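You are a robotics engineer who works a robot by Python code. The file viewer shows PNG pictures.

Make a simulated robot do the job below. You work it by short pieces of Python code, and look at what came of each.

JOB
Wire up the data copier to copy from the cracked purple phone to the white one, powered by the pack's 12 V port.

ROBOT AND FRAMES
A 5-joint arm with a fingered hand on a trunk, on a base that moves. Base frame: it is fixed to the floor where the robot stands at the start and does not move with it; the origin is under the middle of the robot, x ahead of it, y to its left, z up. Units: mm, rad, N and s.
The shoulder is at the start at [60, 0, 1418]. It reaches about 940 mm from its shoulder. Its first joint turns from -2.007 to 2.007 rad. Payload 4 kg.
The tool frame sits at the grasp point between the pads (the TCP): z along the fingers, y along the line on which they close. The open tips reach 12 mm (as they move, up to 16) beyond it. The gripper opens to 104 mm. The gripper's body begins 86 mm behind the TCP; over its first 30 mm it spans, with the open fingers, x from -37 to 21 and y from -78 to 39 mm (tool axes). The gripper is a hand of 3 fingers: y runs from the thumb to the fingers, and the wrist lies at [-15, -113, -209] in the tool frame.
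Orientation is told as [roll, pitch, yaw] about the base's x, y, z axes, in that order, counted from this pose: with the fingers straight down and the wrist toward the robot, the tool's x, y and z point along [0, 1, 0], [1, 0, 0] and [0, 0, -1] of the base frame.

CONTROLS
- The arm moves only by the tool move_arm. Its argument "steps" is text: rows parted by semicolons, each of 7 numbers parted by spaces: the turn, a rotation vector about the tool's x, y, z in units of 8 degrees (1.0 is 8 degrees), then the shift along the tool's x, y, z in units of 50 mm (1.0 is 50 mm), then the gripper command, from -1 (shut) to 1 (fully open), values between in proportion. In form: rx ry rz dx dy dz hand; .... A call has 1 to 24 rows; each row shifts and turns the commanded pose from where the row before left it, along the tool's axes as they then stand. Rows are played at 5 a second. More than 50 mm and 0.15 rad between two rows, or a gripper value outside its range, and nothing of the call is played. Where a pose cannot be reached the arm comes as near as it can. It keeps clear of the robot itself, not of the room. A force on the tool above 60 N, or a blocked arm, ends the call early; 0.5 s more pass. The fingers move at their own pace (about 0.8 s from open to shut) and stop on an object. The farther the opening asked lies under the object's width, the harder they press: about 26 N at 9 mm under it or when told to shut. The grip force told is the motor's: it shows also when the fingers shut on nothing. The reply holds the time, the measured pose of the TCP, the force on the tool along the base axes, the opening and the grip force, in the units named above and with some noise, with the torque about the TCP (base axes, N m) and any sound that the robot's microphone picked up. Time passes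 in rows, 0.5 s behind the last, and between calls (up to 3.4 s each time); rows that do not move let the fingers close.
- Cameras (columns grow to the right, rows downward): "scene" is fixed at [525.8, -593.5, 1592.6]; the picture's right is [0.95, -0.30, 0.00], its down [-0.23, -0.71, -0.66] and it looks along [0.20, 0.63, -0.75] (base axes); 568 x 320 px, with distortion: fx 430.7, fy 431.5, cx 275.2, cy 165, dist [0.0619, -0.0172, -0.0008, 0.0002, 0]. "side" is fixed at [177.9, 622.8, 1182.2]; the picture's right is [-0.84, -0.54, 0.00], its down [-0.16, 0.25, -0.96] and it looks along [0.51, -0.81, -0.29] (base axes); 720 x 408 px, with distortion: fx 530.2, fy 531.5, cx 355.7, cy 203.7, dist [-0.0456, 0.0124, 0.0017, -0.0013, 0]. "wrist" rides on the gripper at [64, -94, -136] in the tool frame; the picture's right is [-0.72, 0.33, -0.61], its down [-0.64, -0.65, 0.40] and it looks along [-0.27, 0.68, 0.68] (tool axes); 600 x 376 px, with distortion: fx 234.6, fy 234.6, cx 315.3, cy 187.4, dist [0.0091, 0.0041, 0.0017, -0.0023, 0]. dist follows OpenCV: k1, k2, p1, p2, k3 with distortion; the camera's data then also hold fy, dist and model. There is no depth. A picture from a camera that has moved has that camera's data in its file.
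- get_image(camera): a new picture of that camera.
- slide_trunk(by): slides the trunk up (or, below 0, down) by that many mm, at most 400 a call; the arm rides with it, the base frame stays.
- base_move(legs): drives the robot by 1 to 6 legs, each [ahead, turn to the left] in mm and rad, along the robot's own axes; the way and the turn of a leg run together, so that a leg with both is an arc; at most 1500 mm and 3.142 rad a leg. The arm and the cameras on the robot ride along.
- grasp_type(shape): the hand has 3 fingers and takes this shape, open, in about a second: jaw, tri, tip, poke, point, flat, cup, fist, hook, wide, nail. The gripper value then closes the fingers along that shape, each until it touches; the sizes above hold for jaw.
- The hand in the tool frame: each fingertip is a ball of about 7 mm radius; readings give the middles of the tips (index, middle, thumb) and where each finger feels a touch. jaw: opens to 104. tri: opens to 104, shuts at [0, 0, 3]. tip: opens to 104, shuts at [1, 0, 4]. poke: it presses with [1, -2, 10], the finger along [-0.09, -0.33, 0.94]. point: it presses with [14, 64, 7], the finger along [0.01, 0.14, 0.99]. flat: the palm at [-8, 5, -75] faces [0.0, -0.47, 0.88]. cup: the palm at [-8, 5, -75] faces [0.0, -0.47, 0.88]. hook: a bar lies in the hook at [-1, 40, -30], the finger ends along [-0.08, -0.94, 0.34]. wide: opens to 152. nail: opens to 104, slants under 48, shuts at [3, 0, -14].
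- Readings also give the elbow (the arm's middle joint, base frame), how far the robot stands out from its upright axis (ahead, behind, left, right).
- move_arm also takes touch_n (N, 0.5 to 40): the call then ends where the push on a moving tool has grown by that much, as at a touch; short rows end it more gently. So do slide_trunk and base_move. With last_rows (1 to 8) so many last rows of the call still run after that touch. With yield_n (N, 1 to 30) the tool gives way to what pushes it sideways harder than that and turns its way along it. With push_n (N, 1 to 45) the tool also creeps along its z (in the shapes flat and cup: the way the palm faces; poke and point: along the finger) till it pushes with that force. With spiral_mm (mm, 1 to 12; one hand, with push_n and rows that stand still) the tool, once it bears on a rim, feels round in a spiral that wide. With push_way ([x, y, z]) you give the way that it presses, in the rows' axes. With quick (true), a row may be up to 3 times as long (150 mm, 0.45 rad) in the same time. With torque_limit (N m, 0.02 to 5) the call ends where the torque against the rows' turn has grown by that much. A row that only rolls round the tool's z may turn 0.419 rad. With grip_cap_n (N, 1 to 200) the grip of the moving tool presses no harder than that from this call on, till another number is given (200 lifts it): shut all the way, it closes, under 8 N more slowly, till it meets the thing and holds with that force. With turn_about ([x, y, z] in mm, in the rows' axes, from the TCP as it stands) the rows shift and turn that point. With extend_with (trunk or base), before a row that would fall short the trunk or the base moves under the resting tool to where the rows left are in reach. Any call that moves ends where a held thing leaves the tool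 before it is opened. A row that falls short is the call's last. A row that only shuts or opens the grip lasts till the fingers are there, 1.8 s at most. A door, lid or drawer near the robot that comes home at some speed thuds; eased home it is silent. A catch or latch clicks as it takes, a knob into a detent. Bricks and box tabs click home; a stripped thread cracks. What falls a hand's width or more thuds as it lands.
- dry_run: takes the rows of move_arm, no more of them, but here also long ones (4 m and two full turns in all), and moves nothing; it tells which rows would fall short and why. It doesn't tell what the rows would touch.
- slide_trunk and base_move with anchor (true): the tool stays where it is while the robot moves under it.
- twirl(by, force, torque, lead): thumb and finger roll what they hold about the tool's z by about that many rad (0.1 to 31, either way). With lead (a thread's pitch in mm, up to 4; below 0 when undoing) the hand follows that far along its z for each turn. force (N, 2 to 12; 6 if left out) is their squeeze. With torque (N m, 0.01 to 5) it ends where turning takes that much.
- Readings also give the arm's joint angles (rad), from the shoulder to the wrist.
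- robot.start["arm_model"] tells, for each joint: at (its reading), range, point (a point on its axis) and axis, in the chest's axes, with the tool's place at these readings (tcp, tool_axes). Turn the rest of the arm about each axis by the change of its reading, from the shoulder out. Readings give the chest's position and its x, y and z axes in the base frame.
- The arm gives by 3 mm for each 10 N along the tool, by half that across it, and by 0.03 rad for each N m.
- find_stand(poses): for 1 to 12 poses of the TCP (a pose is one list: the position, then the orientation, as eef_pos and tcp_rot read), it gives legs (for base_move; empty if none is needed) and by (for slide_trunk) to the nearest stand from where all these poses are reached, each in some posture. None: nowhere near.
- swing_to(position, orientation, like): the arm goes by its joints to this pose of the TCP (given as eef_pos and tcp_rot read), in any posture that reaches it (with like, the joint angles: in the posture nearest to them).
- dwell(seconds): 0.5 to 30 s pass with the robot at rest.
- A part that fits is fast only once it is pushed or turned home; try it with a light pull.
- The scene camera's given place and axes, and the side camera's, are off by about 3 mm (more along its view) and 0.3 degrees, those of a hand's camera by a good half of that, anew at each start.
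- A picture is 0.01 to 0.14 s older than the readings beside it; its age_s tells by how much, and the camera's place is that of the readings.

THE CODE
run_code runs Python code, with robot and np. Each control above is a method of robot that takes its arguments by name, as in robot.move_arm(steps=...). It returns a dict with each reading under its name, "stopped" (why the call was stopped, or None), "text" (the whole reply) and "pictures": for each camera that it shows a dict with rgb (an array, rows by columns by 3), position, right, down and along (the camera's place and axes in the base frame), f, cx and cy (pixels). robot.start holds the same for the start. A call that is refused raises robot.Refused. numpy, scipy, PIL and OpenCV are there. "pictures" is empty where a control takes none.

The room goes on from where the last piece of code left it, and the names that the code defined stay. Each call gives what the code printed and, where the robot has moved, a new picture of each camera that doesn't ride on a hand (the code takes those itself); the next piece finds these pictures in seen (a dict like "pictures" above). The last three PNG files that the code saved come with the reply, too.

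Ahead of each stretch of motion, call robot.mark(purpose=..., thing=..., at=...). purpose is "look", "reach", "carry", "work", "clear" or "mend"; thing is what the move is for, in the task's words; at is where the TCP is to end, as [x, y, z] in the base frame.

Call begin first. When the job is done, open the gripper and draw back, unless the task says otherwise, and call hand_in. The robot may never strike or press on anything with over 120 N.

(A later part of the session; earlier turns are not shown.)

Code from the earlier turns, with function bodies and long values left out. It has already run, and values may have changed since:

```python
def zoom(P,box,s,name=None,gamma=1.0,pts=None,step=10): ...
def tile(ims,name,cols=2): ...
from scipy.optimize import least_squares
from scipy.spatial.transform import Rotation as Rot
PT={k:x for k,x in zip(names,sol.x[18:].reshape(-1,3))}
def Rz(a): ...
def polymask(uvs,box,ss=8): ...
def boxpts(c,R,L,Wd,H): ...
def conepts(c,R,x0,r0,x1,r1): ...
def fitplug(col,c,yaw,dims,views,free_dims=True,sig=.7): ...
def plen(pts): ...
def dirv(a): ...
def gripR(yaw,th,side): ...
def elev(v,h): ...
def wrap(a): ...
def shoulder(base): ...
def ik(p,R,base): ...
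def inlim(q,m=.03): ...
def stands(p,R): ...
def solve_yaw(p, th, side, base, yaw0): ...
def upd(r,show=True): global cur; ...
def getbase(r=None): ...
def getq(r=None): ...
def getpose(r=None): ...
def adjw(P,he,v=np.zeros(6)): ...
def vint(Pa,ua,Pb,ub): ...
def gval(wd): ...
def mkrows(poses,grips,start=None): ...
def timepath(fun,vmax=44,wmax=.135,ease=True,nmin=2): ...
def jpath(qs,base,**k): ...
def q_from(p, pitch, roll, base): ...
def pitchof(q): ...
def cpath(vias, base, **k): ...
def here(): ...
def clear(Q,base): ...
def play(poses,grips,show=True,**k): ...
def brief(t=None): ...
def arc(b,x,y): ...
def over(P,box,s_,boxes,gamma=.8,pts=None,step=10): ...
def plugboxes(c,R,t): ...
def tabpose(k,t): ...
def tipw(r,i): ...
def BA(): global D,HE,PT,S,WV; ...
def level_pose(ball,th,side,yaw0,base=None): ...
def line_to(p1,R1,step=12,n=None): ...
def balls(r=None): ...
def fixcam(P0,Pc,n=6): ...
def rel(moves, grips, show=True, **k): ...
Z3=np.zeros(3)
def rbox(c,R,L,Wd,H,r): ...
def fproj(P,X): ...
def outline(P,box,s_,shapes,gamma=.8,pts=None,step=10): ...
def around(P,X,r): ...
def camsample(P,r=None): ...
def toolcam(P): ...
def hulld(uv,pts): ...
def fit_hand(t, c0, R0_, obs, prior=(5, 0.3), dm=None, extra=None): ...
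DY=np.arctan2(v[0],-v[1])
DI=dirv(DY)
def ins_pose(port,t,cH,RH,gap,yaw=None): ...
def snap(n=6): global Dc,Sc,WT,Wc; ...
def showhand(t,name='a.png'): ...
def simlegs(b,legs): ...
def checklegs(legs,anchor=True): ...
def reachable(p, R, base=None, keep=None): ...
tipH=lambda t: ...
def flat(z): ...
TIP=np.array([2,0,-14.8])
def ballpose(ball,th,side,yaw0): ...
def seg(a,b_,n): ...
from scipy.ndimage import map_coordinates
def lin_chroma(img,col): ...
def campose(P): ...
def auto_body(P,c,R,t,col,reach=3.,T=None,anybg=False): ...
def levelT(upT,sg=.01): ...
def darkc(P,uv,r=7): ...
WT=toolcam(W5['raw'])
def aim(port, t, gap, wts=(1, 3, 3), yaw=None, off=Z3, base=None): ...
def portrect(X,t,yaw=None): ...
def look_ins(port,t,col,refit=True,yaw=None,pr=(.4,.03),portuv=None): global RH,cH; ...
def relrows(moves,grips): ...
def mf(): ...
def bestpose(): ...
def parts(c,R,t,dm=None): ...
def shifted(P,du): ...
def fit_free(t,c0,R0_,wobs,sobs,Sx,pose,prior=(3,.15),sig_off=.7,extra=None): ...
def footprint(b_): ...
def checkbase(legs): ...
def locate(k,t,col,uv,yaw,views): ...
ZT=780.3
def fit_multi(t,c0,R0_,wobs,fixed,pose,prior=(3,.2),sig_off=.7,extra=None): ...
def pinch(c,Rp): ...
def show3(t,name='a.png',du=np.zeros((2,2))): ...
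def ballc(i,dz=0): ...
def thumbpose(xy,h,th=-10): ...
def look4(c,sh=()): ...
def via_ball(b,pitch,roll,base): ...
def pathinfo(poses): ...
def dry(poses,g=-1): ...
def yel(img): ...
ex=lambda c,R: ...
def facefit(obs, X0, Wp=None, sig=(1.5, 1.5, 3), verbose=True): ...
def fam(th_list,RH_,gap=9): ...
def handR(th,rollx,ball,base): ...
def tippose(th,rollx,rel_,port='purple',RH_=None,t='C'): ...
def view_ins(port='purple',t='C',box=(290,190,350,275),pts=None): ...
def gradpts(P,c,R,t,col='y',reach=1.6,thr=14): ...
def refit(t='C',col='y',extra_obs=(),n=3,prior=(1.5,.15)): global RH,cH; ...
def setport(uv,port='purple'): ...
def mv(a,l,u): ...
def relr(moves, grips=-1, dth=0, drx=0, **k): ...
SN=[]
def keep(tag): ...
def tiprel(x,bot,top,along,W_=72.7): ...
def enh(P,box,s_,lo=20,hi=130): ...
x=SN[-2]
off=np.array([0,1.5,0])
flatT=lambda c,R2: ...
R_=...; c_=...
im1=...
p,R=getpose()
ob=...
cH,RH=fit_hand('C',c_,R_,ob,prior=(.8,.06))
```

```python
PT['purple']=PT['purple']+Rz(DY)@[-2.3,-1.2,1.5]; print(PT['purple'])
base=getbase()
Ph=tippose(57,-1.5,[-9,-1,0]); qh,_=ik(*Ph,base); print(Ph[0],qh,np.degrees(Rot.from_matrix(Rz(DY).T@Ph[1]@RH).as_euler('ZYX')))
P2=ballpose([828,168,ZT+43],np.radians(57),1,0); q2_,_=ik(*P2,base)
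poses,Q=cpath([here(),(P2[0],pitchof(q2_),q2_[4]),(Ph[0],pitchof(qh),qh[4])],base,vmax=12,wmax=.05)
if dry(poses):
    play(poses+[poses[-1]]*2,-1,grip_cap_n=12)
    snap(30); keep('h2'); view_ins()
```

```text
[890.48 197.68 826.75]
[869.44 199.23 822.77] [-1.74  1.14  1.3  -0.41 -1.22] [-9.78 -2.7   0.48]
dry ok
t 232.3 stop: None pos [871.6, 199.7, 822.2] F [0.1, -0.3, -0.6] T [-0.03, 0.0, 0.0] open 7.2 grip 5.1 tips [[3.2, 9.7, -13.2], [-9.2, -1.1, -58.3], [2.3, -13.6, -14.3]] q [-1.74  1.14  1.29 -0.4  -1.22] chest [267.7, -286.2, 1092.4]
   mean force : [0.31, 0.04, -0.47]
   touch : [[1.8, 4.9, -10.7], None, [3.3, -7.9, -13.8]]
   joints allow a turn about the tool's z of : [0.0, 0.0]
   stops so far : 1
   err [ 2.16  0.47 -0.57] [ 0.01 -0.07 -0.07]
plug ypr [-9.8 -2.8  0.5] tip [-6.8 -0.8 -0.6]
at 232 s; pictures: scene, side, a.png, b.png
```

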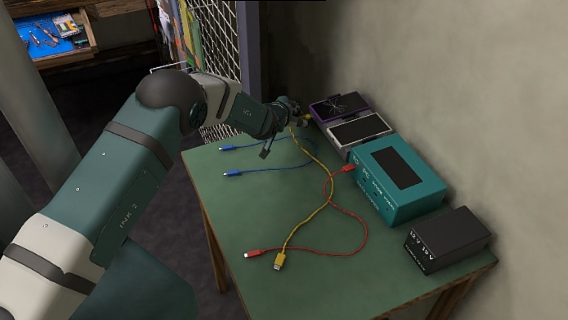

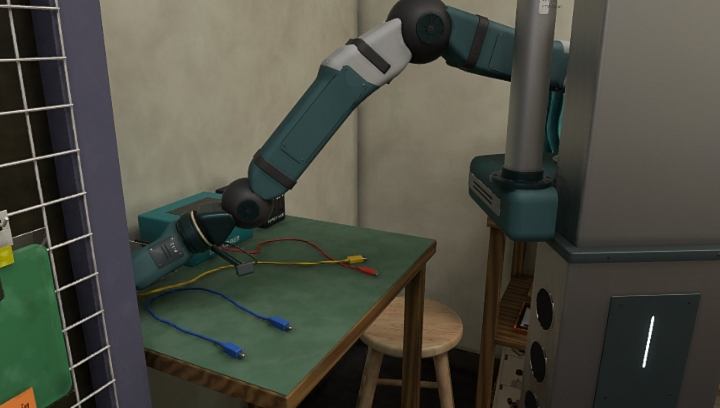

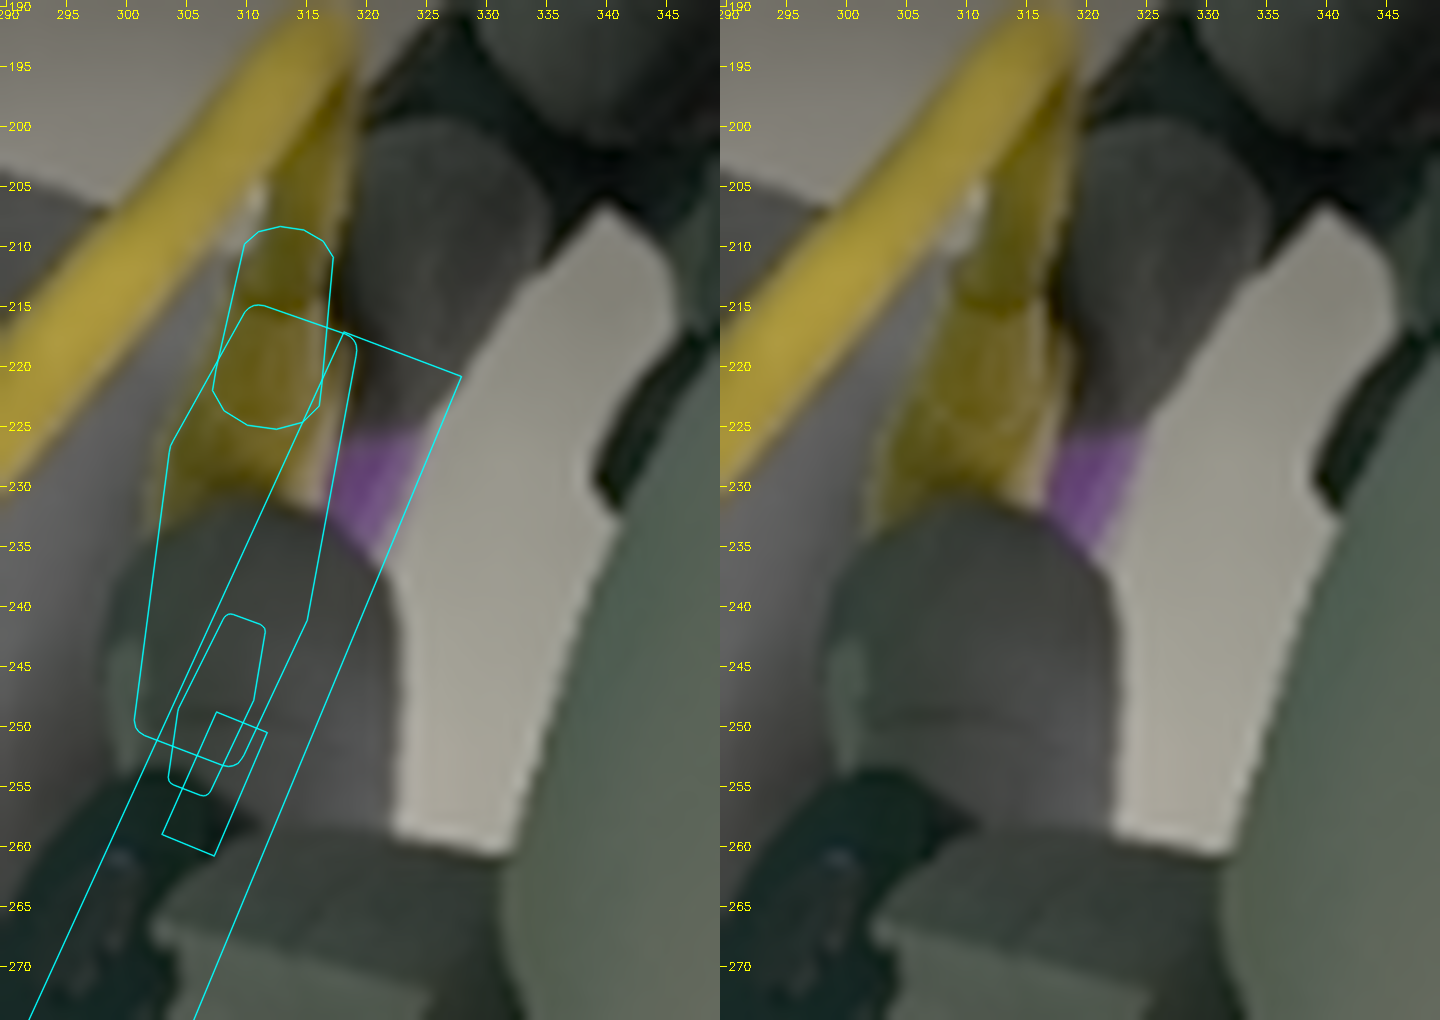

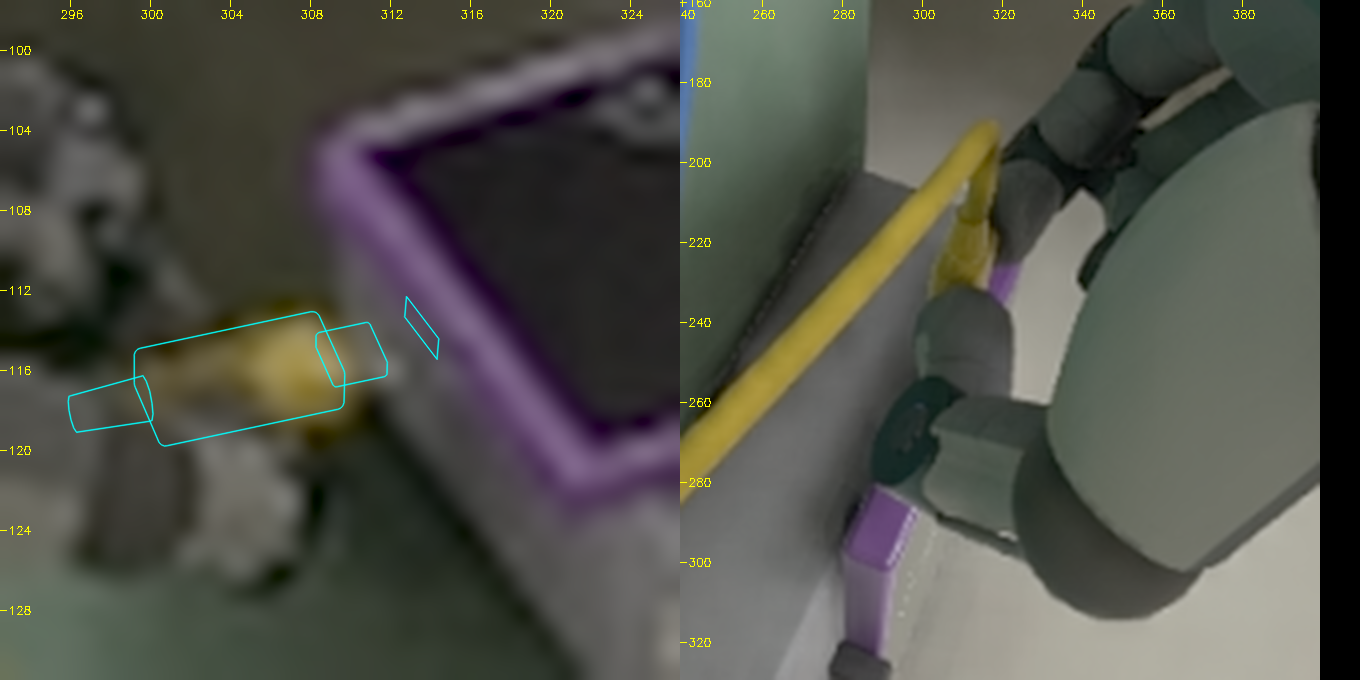

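```python
tile([enh(WT,(296,203,326,239),22,15,110),zoom(WT,(272,276,302,312),22,gamma=.6,step=2)],'a.png',2)
tile([enh(Sc,(298,106,322,124),36,10,130)],'b.png',1)
```

```text
at 232 s; pictures: a.png, b.png
```

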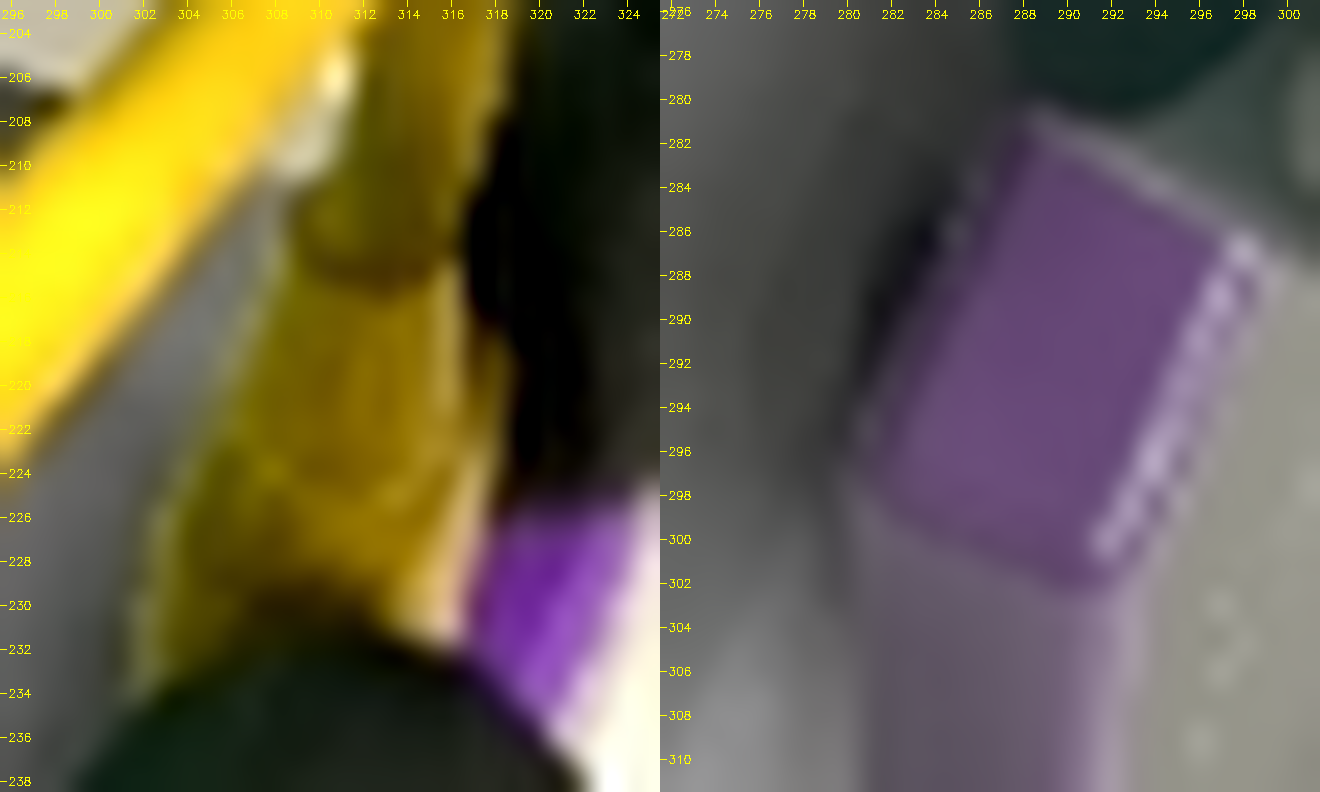

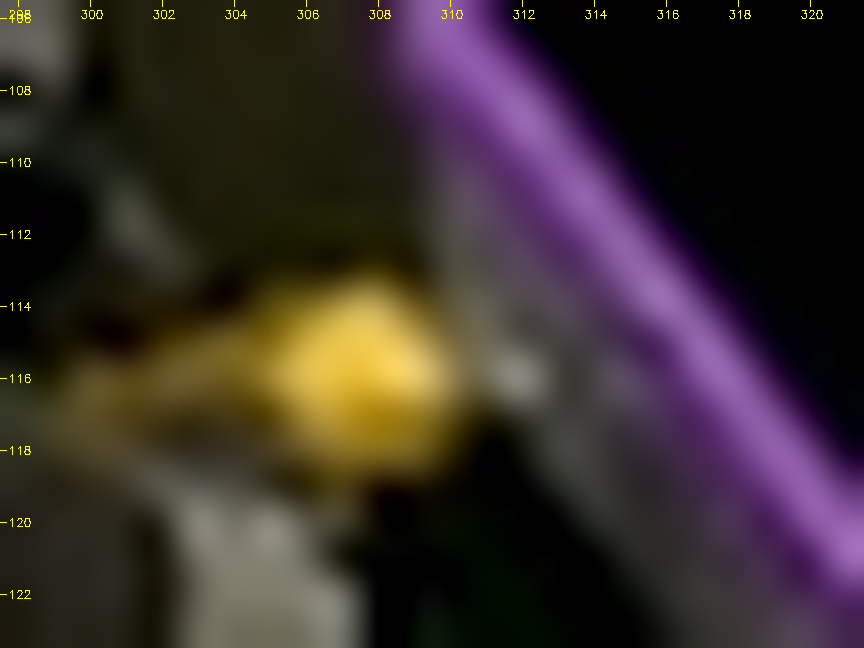

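```python
p,R=getpose()
bp=[(317.8,217),(318.8,218.6),(318.7,221),(317.9,225),(317.2,228),(316.6,231.5),(305.8,219.5),(304.2,222),(302.6,225),(301.8,228),(301.3,231),(301.0,234)]
ob=[(WT,None,0,bp,.45),(WT,None,(-12.8,0,0),np.array([311.4,220.8]),.6),(WT,None,(-22.8,0,0),np.array([312.6,211.8]),.8)]
c_,R_=fit_hand('C',cH,RH,ob,prior=(.8,.05))
for c,Rr in ((cH,RH),(c_,R_)):
    x=dict(SN[-1]); x['cH'],x['RH']=c,Rr
    print(np.degrees(Rot.from_matrix(Rz(DY).T@R@Rr).as_euler('ZYX')).round(1),[tiprel(x,(280.3,298.2),(292.6,303.4),a) for a in(-10,-8,-6)])
```

```text
fit [0.82 0.23 0.04] [4.99 0.23 1.47] sd [0.34 0.54 0.6 ] [1.2  1.12 1.91] rms 0.7
[-9.8 -2.8  0.5] [(array([-1.76,  0.3 ,  9.2 ]), np.float64(0.14)), (array([-1.24,  0.08,  9.1 ]), np.float64(0.14)), (array([-0.72, -0.13,  8.99]), np.float64(0.14))]
[-8.4 -2.6  5.4] [(array([-0.96, -0.5 ,  9.19]), np.float64(0.14)), (array([-0.44, -0.72,  9.08]), np.float64(0.14)), (array([ 0.08, -0.93,  8.98]), np.float64(0.14))]
at 232 s; pictures: none, as the robot has not moved
```

```python
cH=(cH+c_)/2; RH=Rot.from_matrix([RH,R_]).mean().as_matrix()
robot.mark(purpose='work',thing='yellow cable USB-C plug into the purple phone',at=(getpose()[0]+15*DI).round().tolist())
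pA=getpose()[0].copy()
relr([[1.5,-.2,.1,0,-1.2],[2,-.1,.1,0,-1.2],[1.5,0,0]]+[[.9,0,0]]*10,touch_n=2)
print('moved',Rz(DY).T@(getpose()[0]-pA))
snap(30); keep('t2'); view_ins()
```

```text
t 234.9 stop: stopped in row 10: the force on the tool changed by as much as was asked; the commanded pose now lies on the row's line, as far along as the tool got pos [879.5, 200.1, 821.9] F [-0.3, -0.3, -0.7] T [0.0, 0.01, -0.04] open 8.1 grip 6.7 tips [[3.2, 9.7, -13.2], [-9.2, -1.1, -58.3], [1.9, -13.1, -14.8]] q [-1.74  1.16  1.25 -0.34 -1.26] chest [267.8, -286.3, 1092.4]
   touch : [[0.8, 5.1, -9.7], None, [2.1, -7.9, -12.2]]
   joints allow a turn about the tool's z of : [0.0, 0.0]
   stops so far : 1
   stopped in row 10 : the force on the tool changed by as much as was asked; the commanded pose now lies on the row's line, as far along as the tool got
   err [-6.07 -0.69 -0.54] [-0.17 -0.15  0.32]
moved [ 7.9  -0.48 -0.3 ]
plug ypr [-8.3 -3.2  0.4] tip [ 1.  -0.6 -1. ]
at 235 s; pictures: scene, side, a.png, b.png
```

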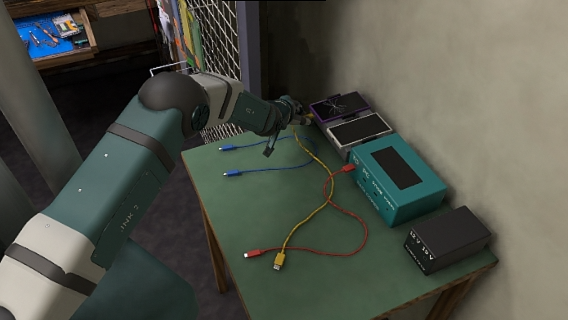

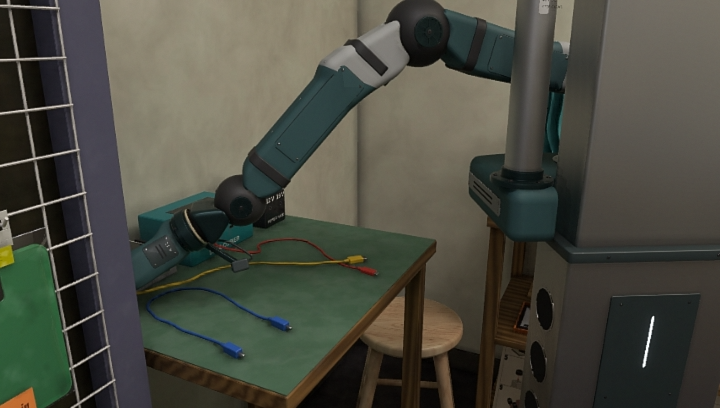

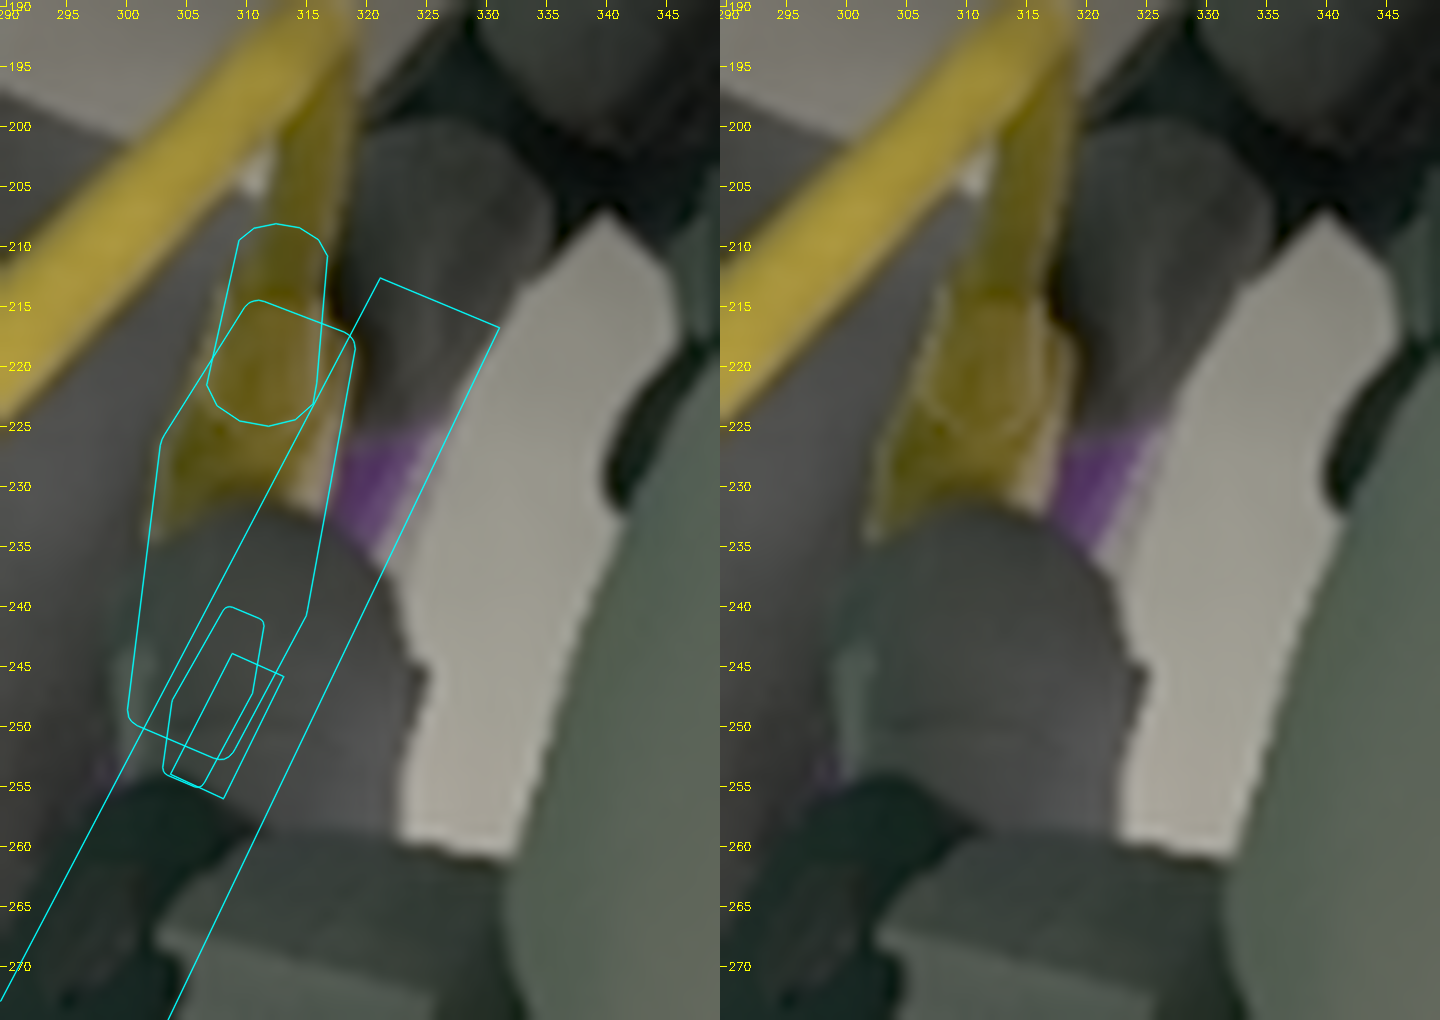

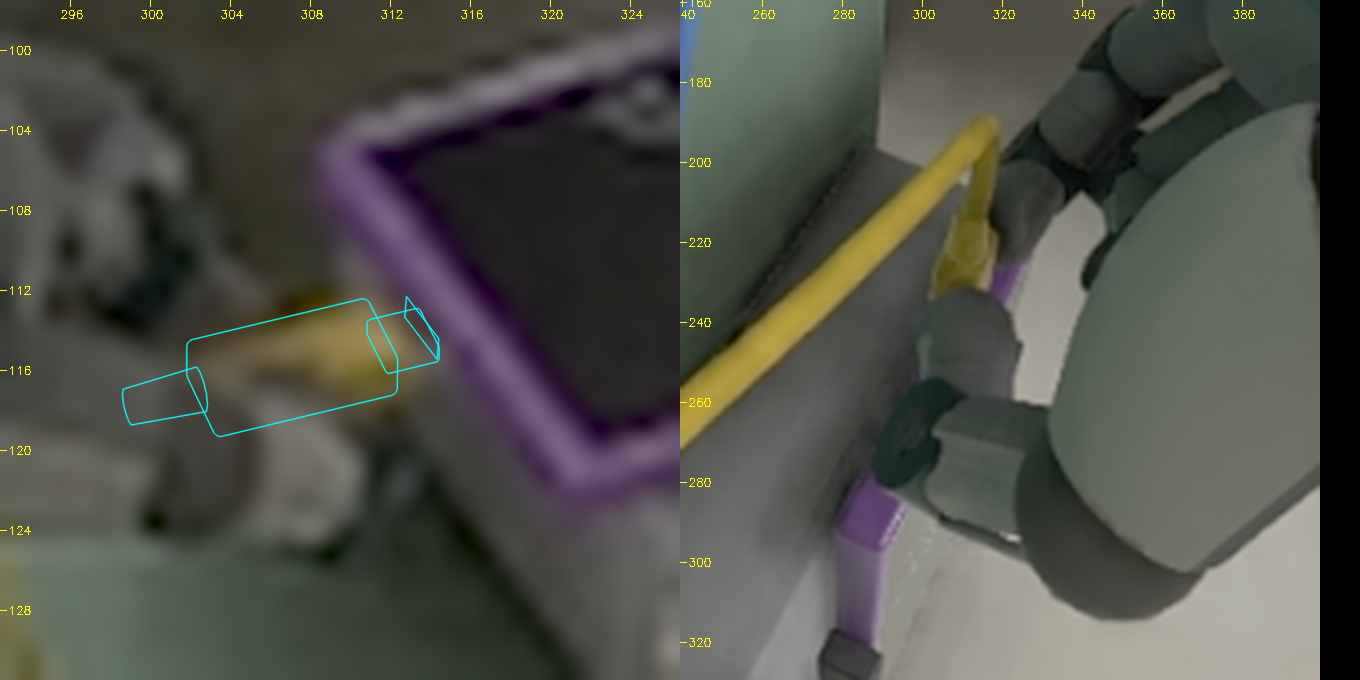

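```python
def corners(box=(270,275,300,305)): return zoom(WT,box,20,gamma=.6,step=2)
im0=corners()
rel([Z3]*5,-1,push_n=3,push_way=DI)
print('moved',Rz(DY).T@(getpose()[0]-pA),mf())
snap(30); keep('t3')
tile([im0,corners(),enh(SN[-2]['Sc'],(300,106,322,124),27,10,130),enh(Sc,(300,106,322,124),27,10,130)],'a.png',2)
tile([enh(SN[-2]['WT'],(296,203,326,239),18,15,110),enh(WT,(296,203,326,239),18,15,110)],'b.png',2)
```

```text
t 236.2 stop: None pos [880.9, 200.3, 823.6] F [-2.7, -0.5, 0.6] T [-0.01, -0.04, 0.01] open 8.0 grip 9.7 tips [[4.0, 10.6, -12.9], [-9.2, -1.1, -58.3], [1.9, -13.1, -14.8]] q [-1.74  1.16  1.24 -0.34 -1.26] chest [267.6, -286.3, 1092.4]
   mean force : [-1.51, -0.49, 0.14]
   touch : [[1.4, 5.6, -11.0], None, [1.9, -7.7, -11.8]]
   joints allow a turn about the tool's z of : [0.0, 0.0]
   stops so far : 1
moved [ 9.31 -0.44  1.4 ] [-1.56 -0.32  0.14]
at 236 s; pictures: scene, side, a.png, b.png
```

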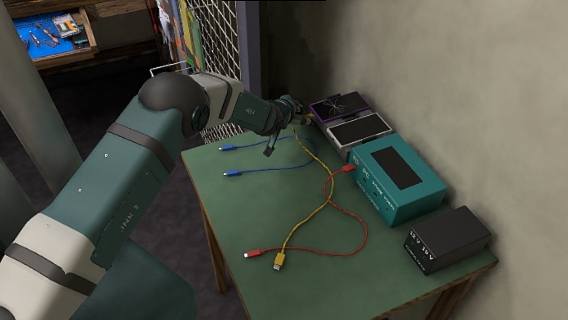

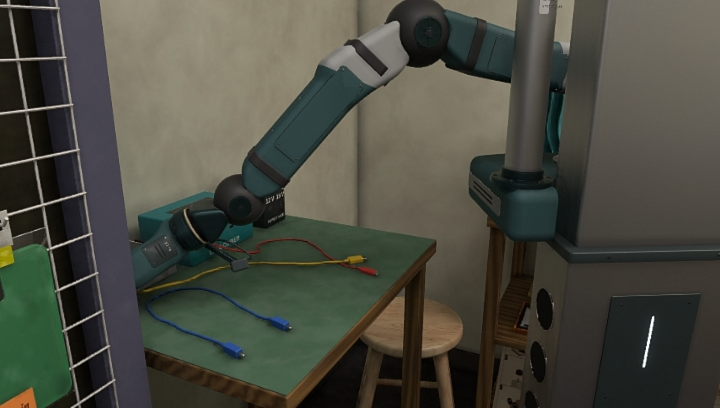

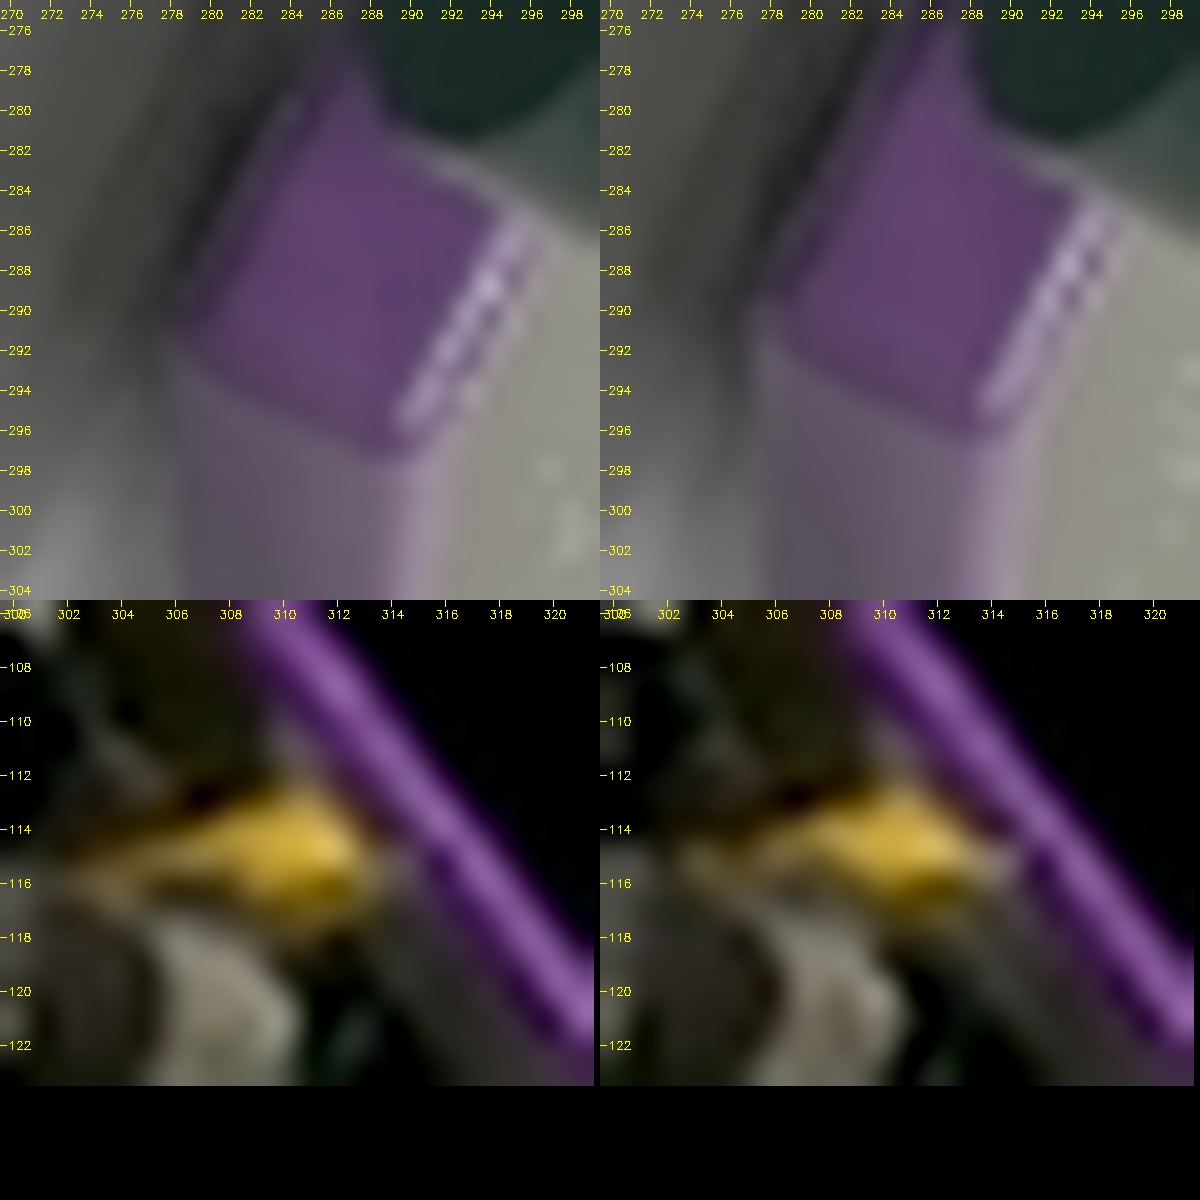

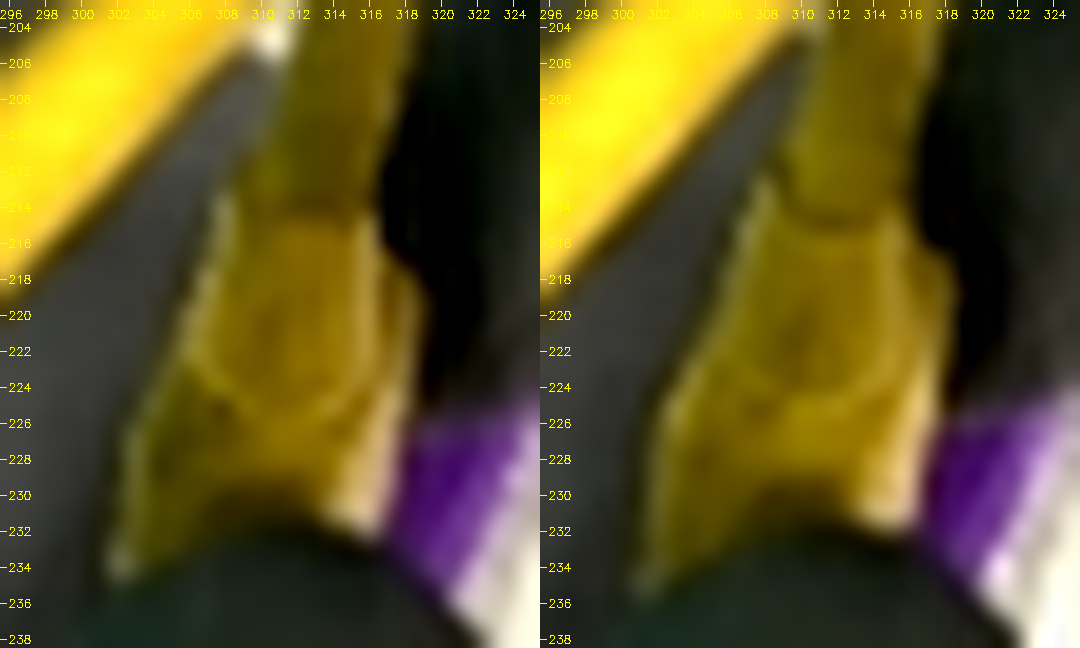

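```python
def shiftof(A,B,box):
    x0,y0,x1,y1=box; a=A['f32'].mean(-1); b=B['f32'].mean(-1)
    gx,gy=np.meshgrid(np.arange(x0,x1),np.arange(y0,y1)); t=a[y0:y1,x0:x1]
    def f(v):
        s_=map_coordinates(b,[gy+v[1],gx+v[0]],order=3); return (v[2]*s_+v[3]-t).ravel()
    best=min(((dx,dy) for dx in range(-8,9) for dy in range(-10,11)),key=lambda v:np.std(f([v[0],v[1],1,0])))
    return least_squares(f,[*best,1,0]).x[:2]
h2=[x for x in SN if x['tag']=='h2'][0]
for x in SN[-2:]:
    sh_=shiftof(h2['WT'],x['WT'],(277,293,297,308)); s2=shiftof(h2['WT'],x['WT'],(301,211,320,229)); s3=shiftof(h2['WT'],x['WT'],(310,186,321,205))
    print(x['tag'],sh_,s2,s3,[tiprel(dict(x,cH=cH,RH=RH),np.array((280.3,298.2))+sh_+[.2,-.3],np.array((292.6,303.4))+sh_+[.2,.3],a) for a in(-1,1)])
    print('   scene shift',shiftof(h2['Sc'],x['Sc'],(302,118,311,128)))
```

```text
t2 [-1.88 -4.48] [-0.06 -3.49] [-0.01 -1.85] [(array([-0.95, -0.52,  8.97]), np.float64(0.18)), (array([-0.39, -0.79,  8.86]), np.float64(0.18))]
   scene shift [ 3.22 -1.41]
t3 [-2.96 -4.7 ] [-0.16 -2.96] [-1.01 -1.29] [(array([-0.77,  0.18,  8.98]), np.float64(0.18)), (array([-0.21, -0.09,  8.87]), np.float64(0.18))]
   scene shift [ 3.39 -2.12]
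at 236 s; pictures: none, as the robot has not moved
```

```python
relr([[0,.5,-.1]]*5+[[0,0,0]]*3,push_n=2.5,push_way=DI)
print('moved',Rz(DY).T@(getpose()[0]-pA),mf())
snap(30); keep('t4')
def cmp2():
    tile([zoom(x['WT'],(270,275,300,305),15,gamma=.6,step=2) for x in SN[-2:]]+[enh(SN[-1]['WT'],(292,203,328,239),12.5,15,110)]+[enh(x['Sc'],(300,106,322,124),20,10,130) for x in SN[-2:]]+[enh(SN[-2]['WT'],(292,203,328,239),12.5,15,110)],'a.png',3)
cmp2()
```

```text
t 238.0 stop: None pos [880.9, 200.2, 823.8] F [-2.7, -4.3, 1.2] T [0.0, -0.06, -0.03] open 7.2 grip 11.8 tips [[4.8, 10.0, -11.9], [-9.2, -1.1, -58.3], [2.5, -13.0, -15.4]] q [-1.74  1.16  1.24 -0.34 -1.26] chest [267.4, -286.7, 1092.4]
   mean force : [-2.77, -4.76, 1.75]
   touch : [[3.2, 4.9, -11.9], None, [-0.5, -8.1, -10.2]]
   joints allow a turn about the tool's z of : [0.0, 0.0]
   stops so far : 1
   err [ 0.28 -2.62  0.7 ] [ 0.11  0.01 -0.17]
moved [ 9.3  -0.54  1.6 ] [-3.28 -4.42  1.75]
at 238 s; pictures: scene, side, a.png
```

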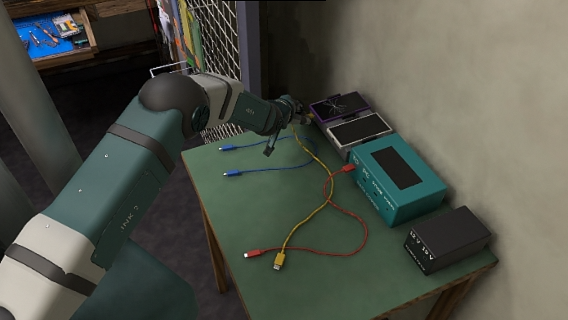

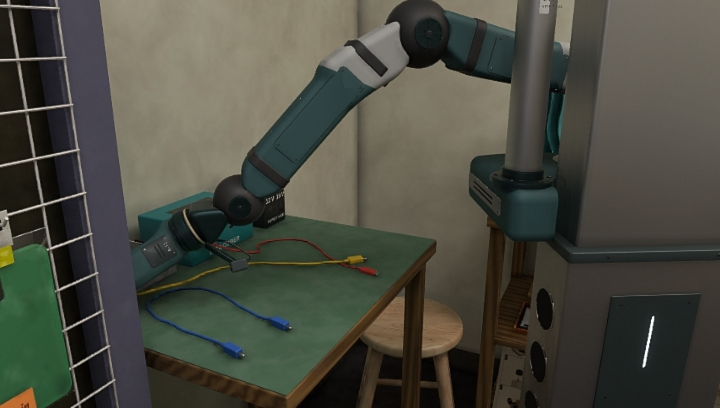

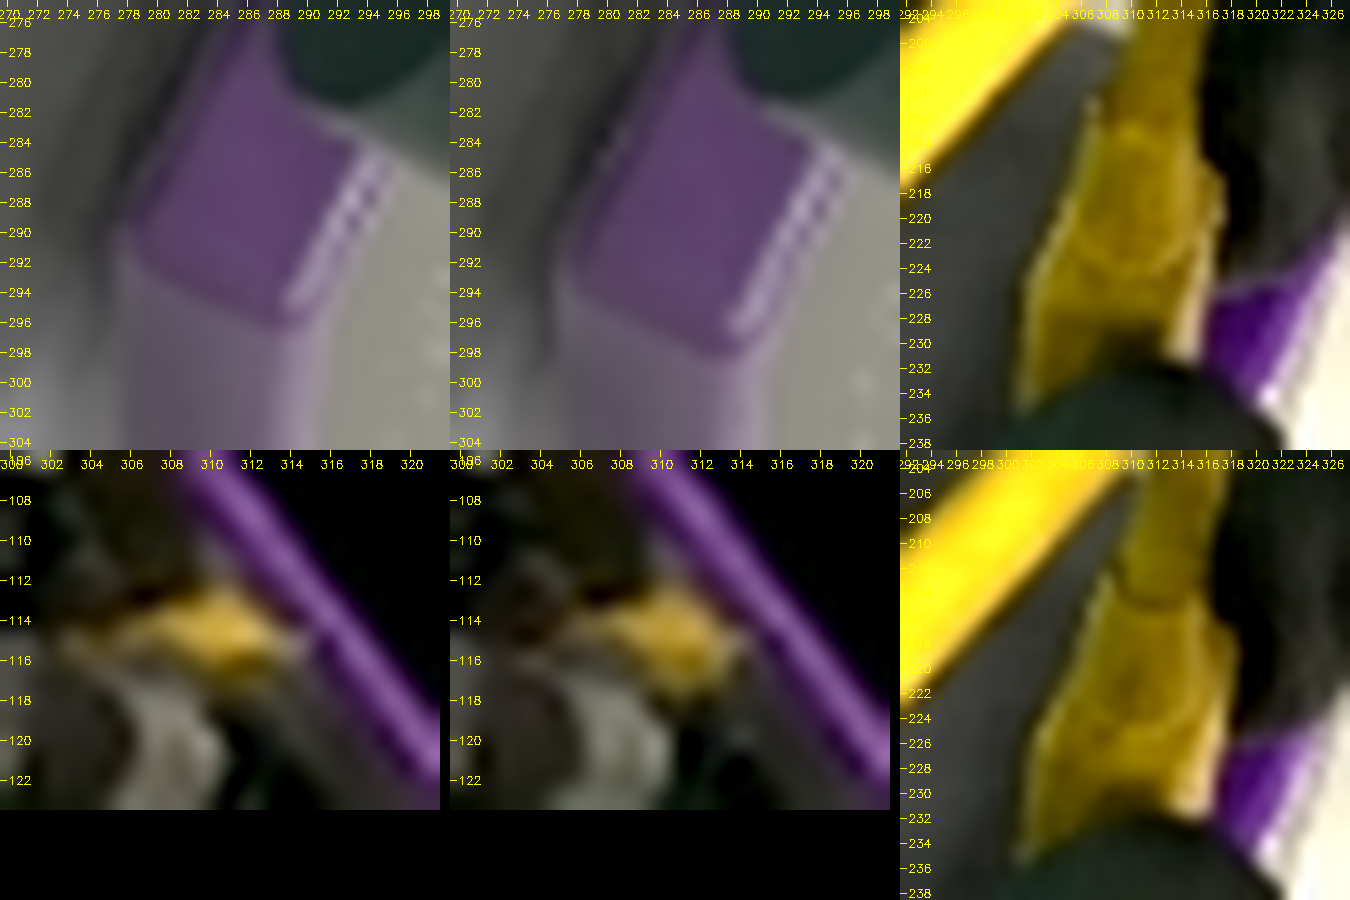

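```python
relr([[0,-1.2,.4],[0,-1,.3],[0,-.9,.3],[0,-.8,.2],[0,-.6,.1],[0,-.5,0]]+[[0,0,0]]*3,push_n=4,push_way=DI)
print('moved',Rz(DY).T@(getpose()[0]-pA),mf())
snap(30); keep('t5'); cmp2()
```

```text
t 240.2 stop: None pos [880.6, 199.8, 824.6] F [-5.3, 0.9, 1.4] T [0.0, 0.01, 0.01] open 6.9 grip 12.5 tips [[4.8, 10.0, -11.9], [-9.2, -1.1, -58.3], [3.3, -13.2, -14.3]] q [-1.74  1.16  1.24 -0.33 -1.26] chest [267.2, -286.1, 1092.4]
   mean force : [-3.82, 1.95, -0.07]
   touch : [[3.1, 5.1, -8.5], None, [4.4, -8.1, -12.9]]
   joints allow a turn about the tool's z of : [0.0, 0.0]
   stops so far : 1
   err [-0.86  4.64 -0.5 ] [-0.22 -0.07  0.32]
moved [ 8.95 -0.91  2.4 ] [-3.58  2.36 -0.07]
at 240 s; pictures: scene, side, a.png
```

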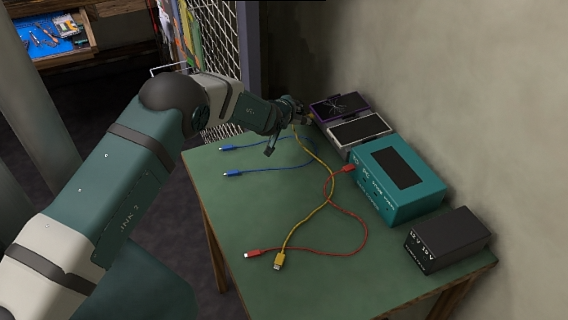

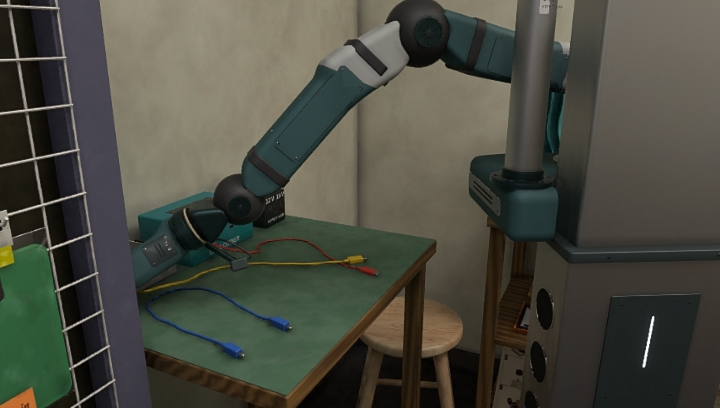

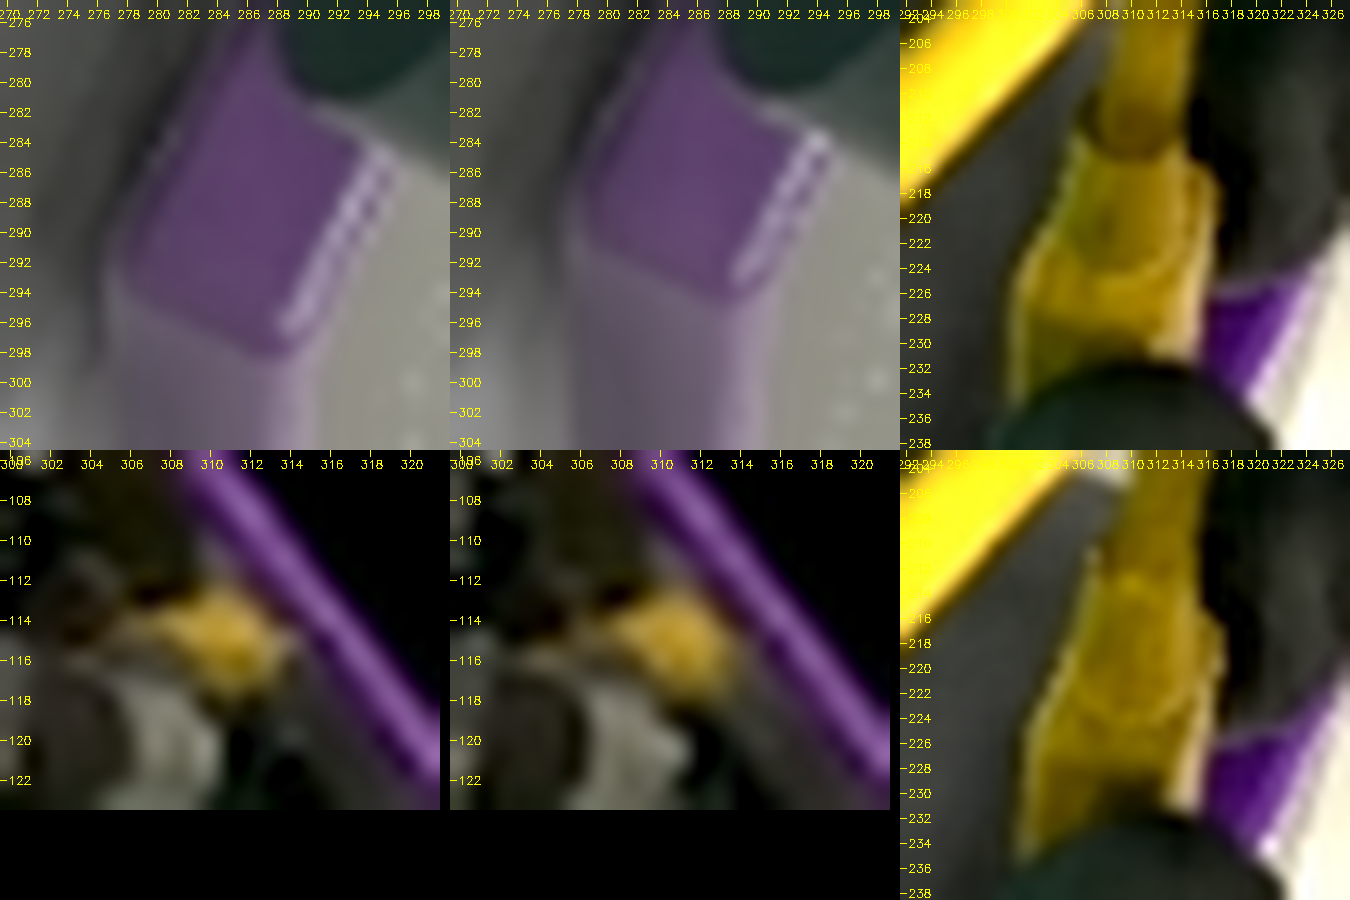

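```python
relr([[0,-.5,-.2],[0,-.5,-.2],[0,-.4,0]]+[[0,0,0]]*5,push_n=7,push_way=DI,grip_cap_n=16)
print('moved',Rz(DY).T@(getpose()[0]-pA),mf())
snap(30); keep('t6'); cmp2()
```

```text
t 242.2 stop: None pos [882.5, 198.6, 824.4] F [-7.8, -0.3, 1.0] T [0.01, -0.04, 0.0] open 6.9 grip 15.9 tips [[5.3, 10.0, -12.3], [-9.2, -1.1, -58.3], [2.6, -13.3, -16.3]] q [-1.73  1.16  1.23 -0.33 -1.26] chest [265.6, -287.5, 1092.1]
   mean force : [-6.25, 1.11, 0.19]
   touch : [[7.0, 5.2, -10.1], None, [5.2, -6.9, -12.3]]
   joints allow a turn about the tool's z of : [0.0, 0.0]
   stops so far : 1
   err [1.74 0.2  0.2 ] [ 0.11  0.01 -0.31]
moved [10.71 -2.31  2.2 ] [-6.09  1.8   0.19]
at 242 s; pictures: scene, side, a.png
```

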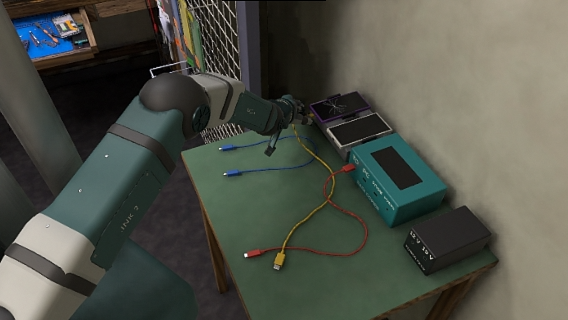

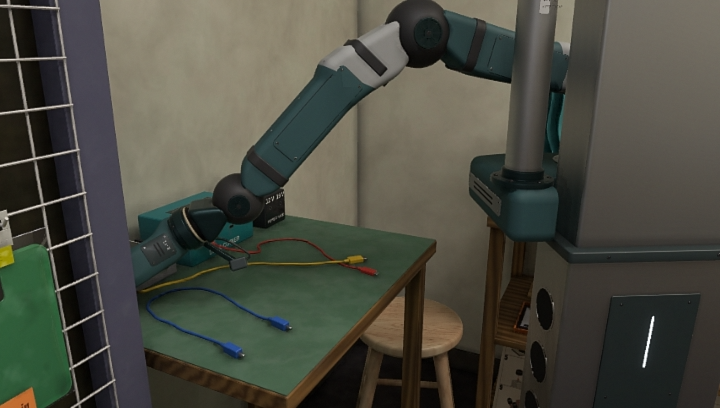

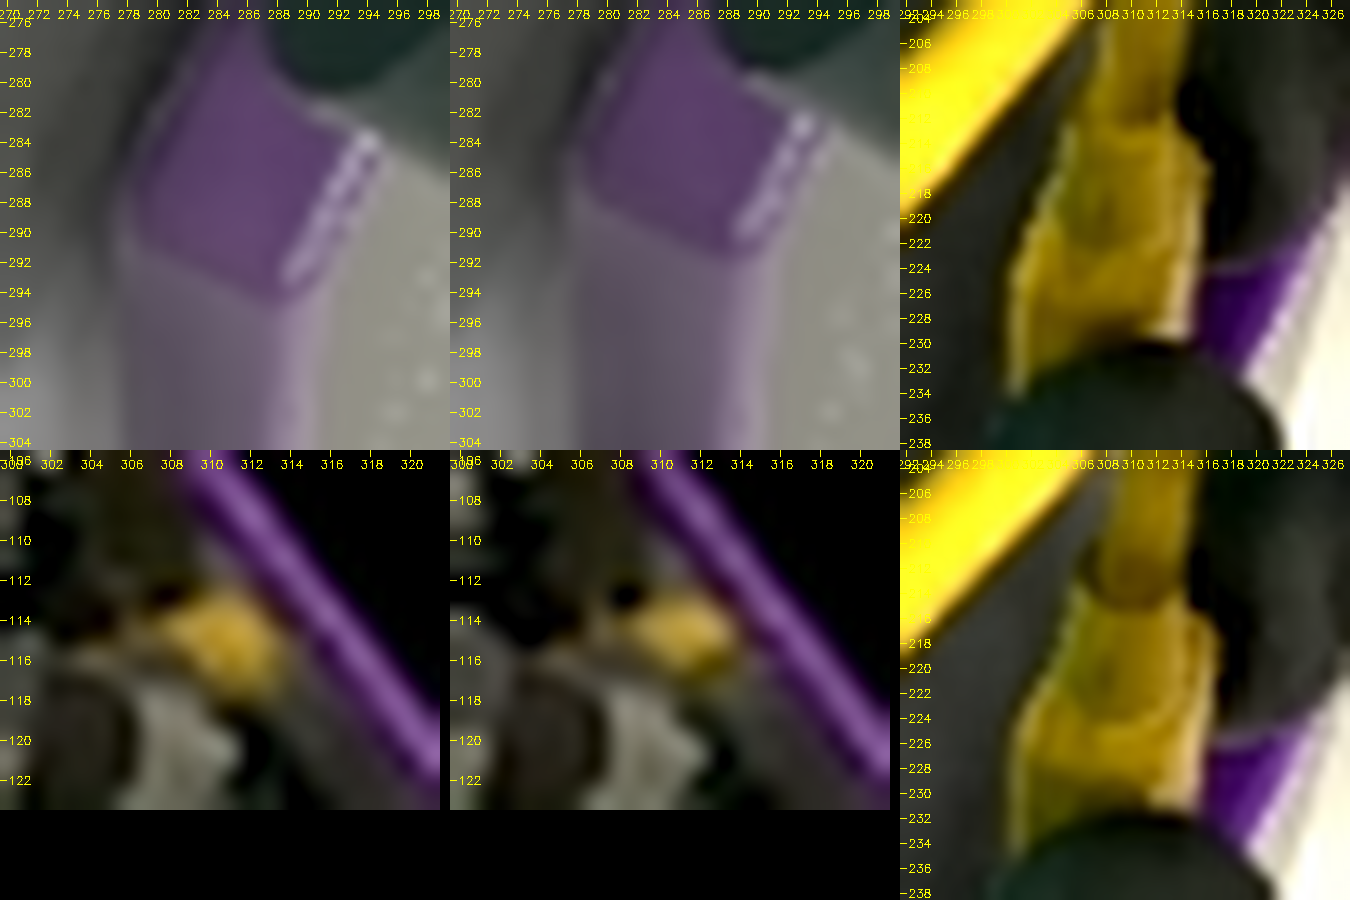

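```python
tile([enh(WT,(292,198,326,238),20,12,100),zoom(WT,(250,170,370,330),5,gamma=.6,step=20)],'a.png',2)
tile([enh(Sc,(298,104,324,128),30,5,110)],'b.png',1)
```

```text
at 242 s; pictures: a.png, b.png
```

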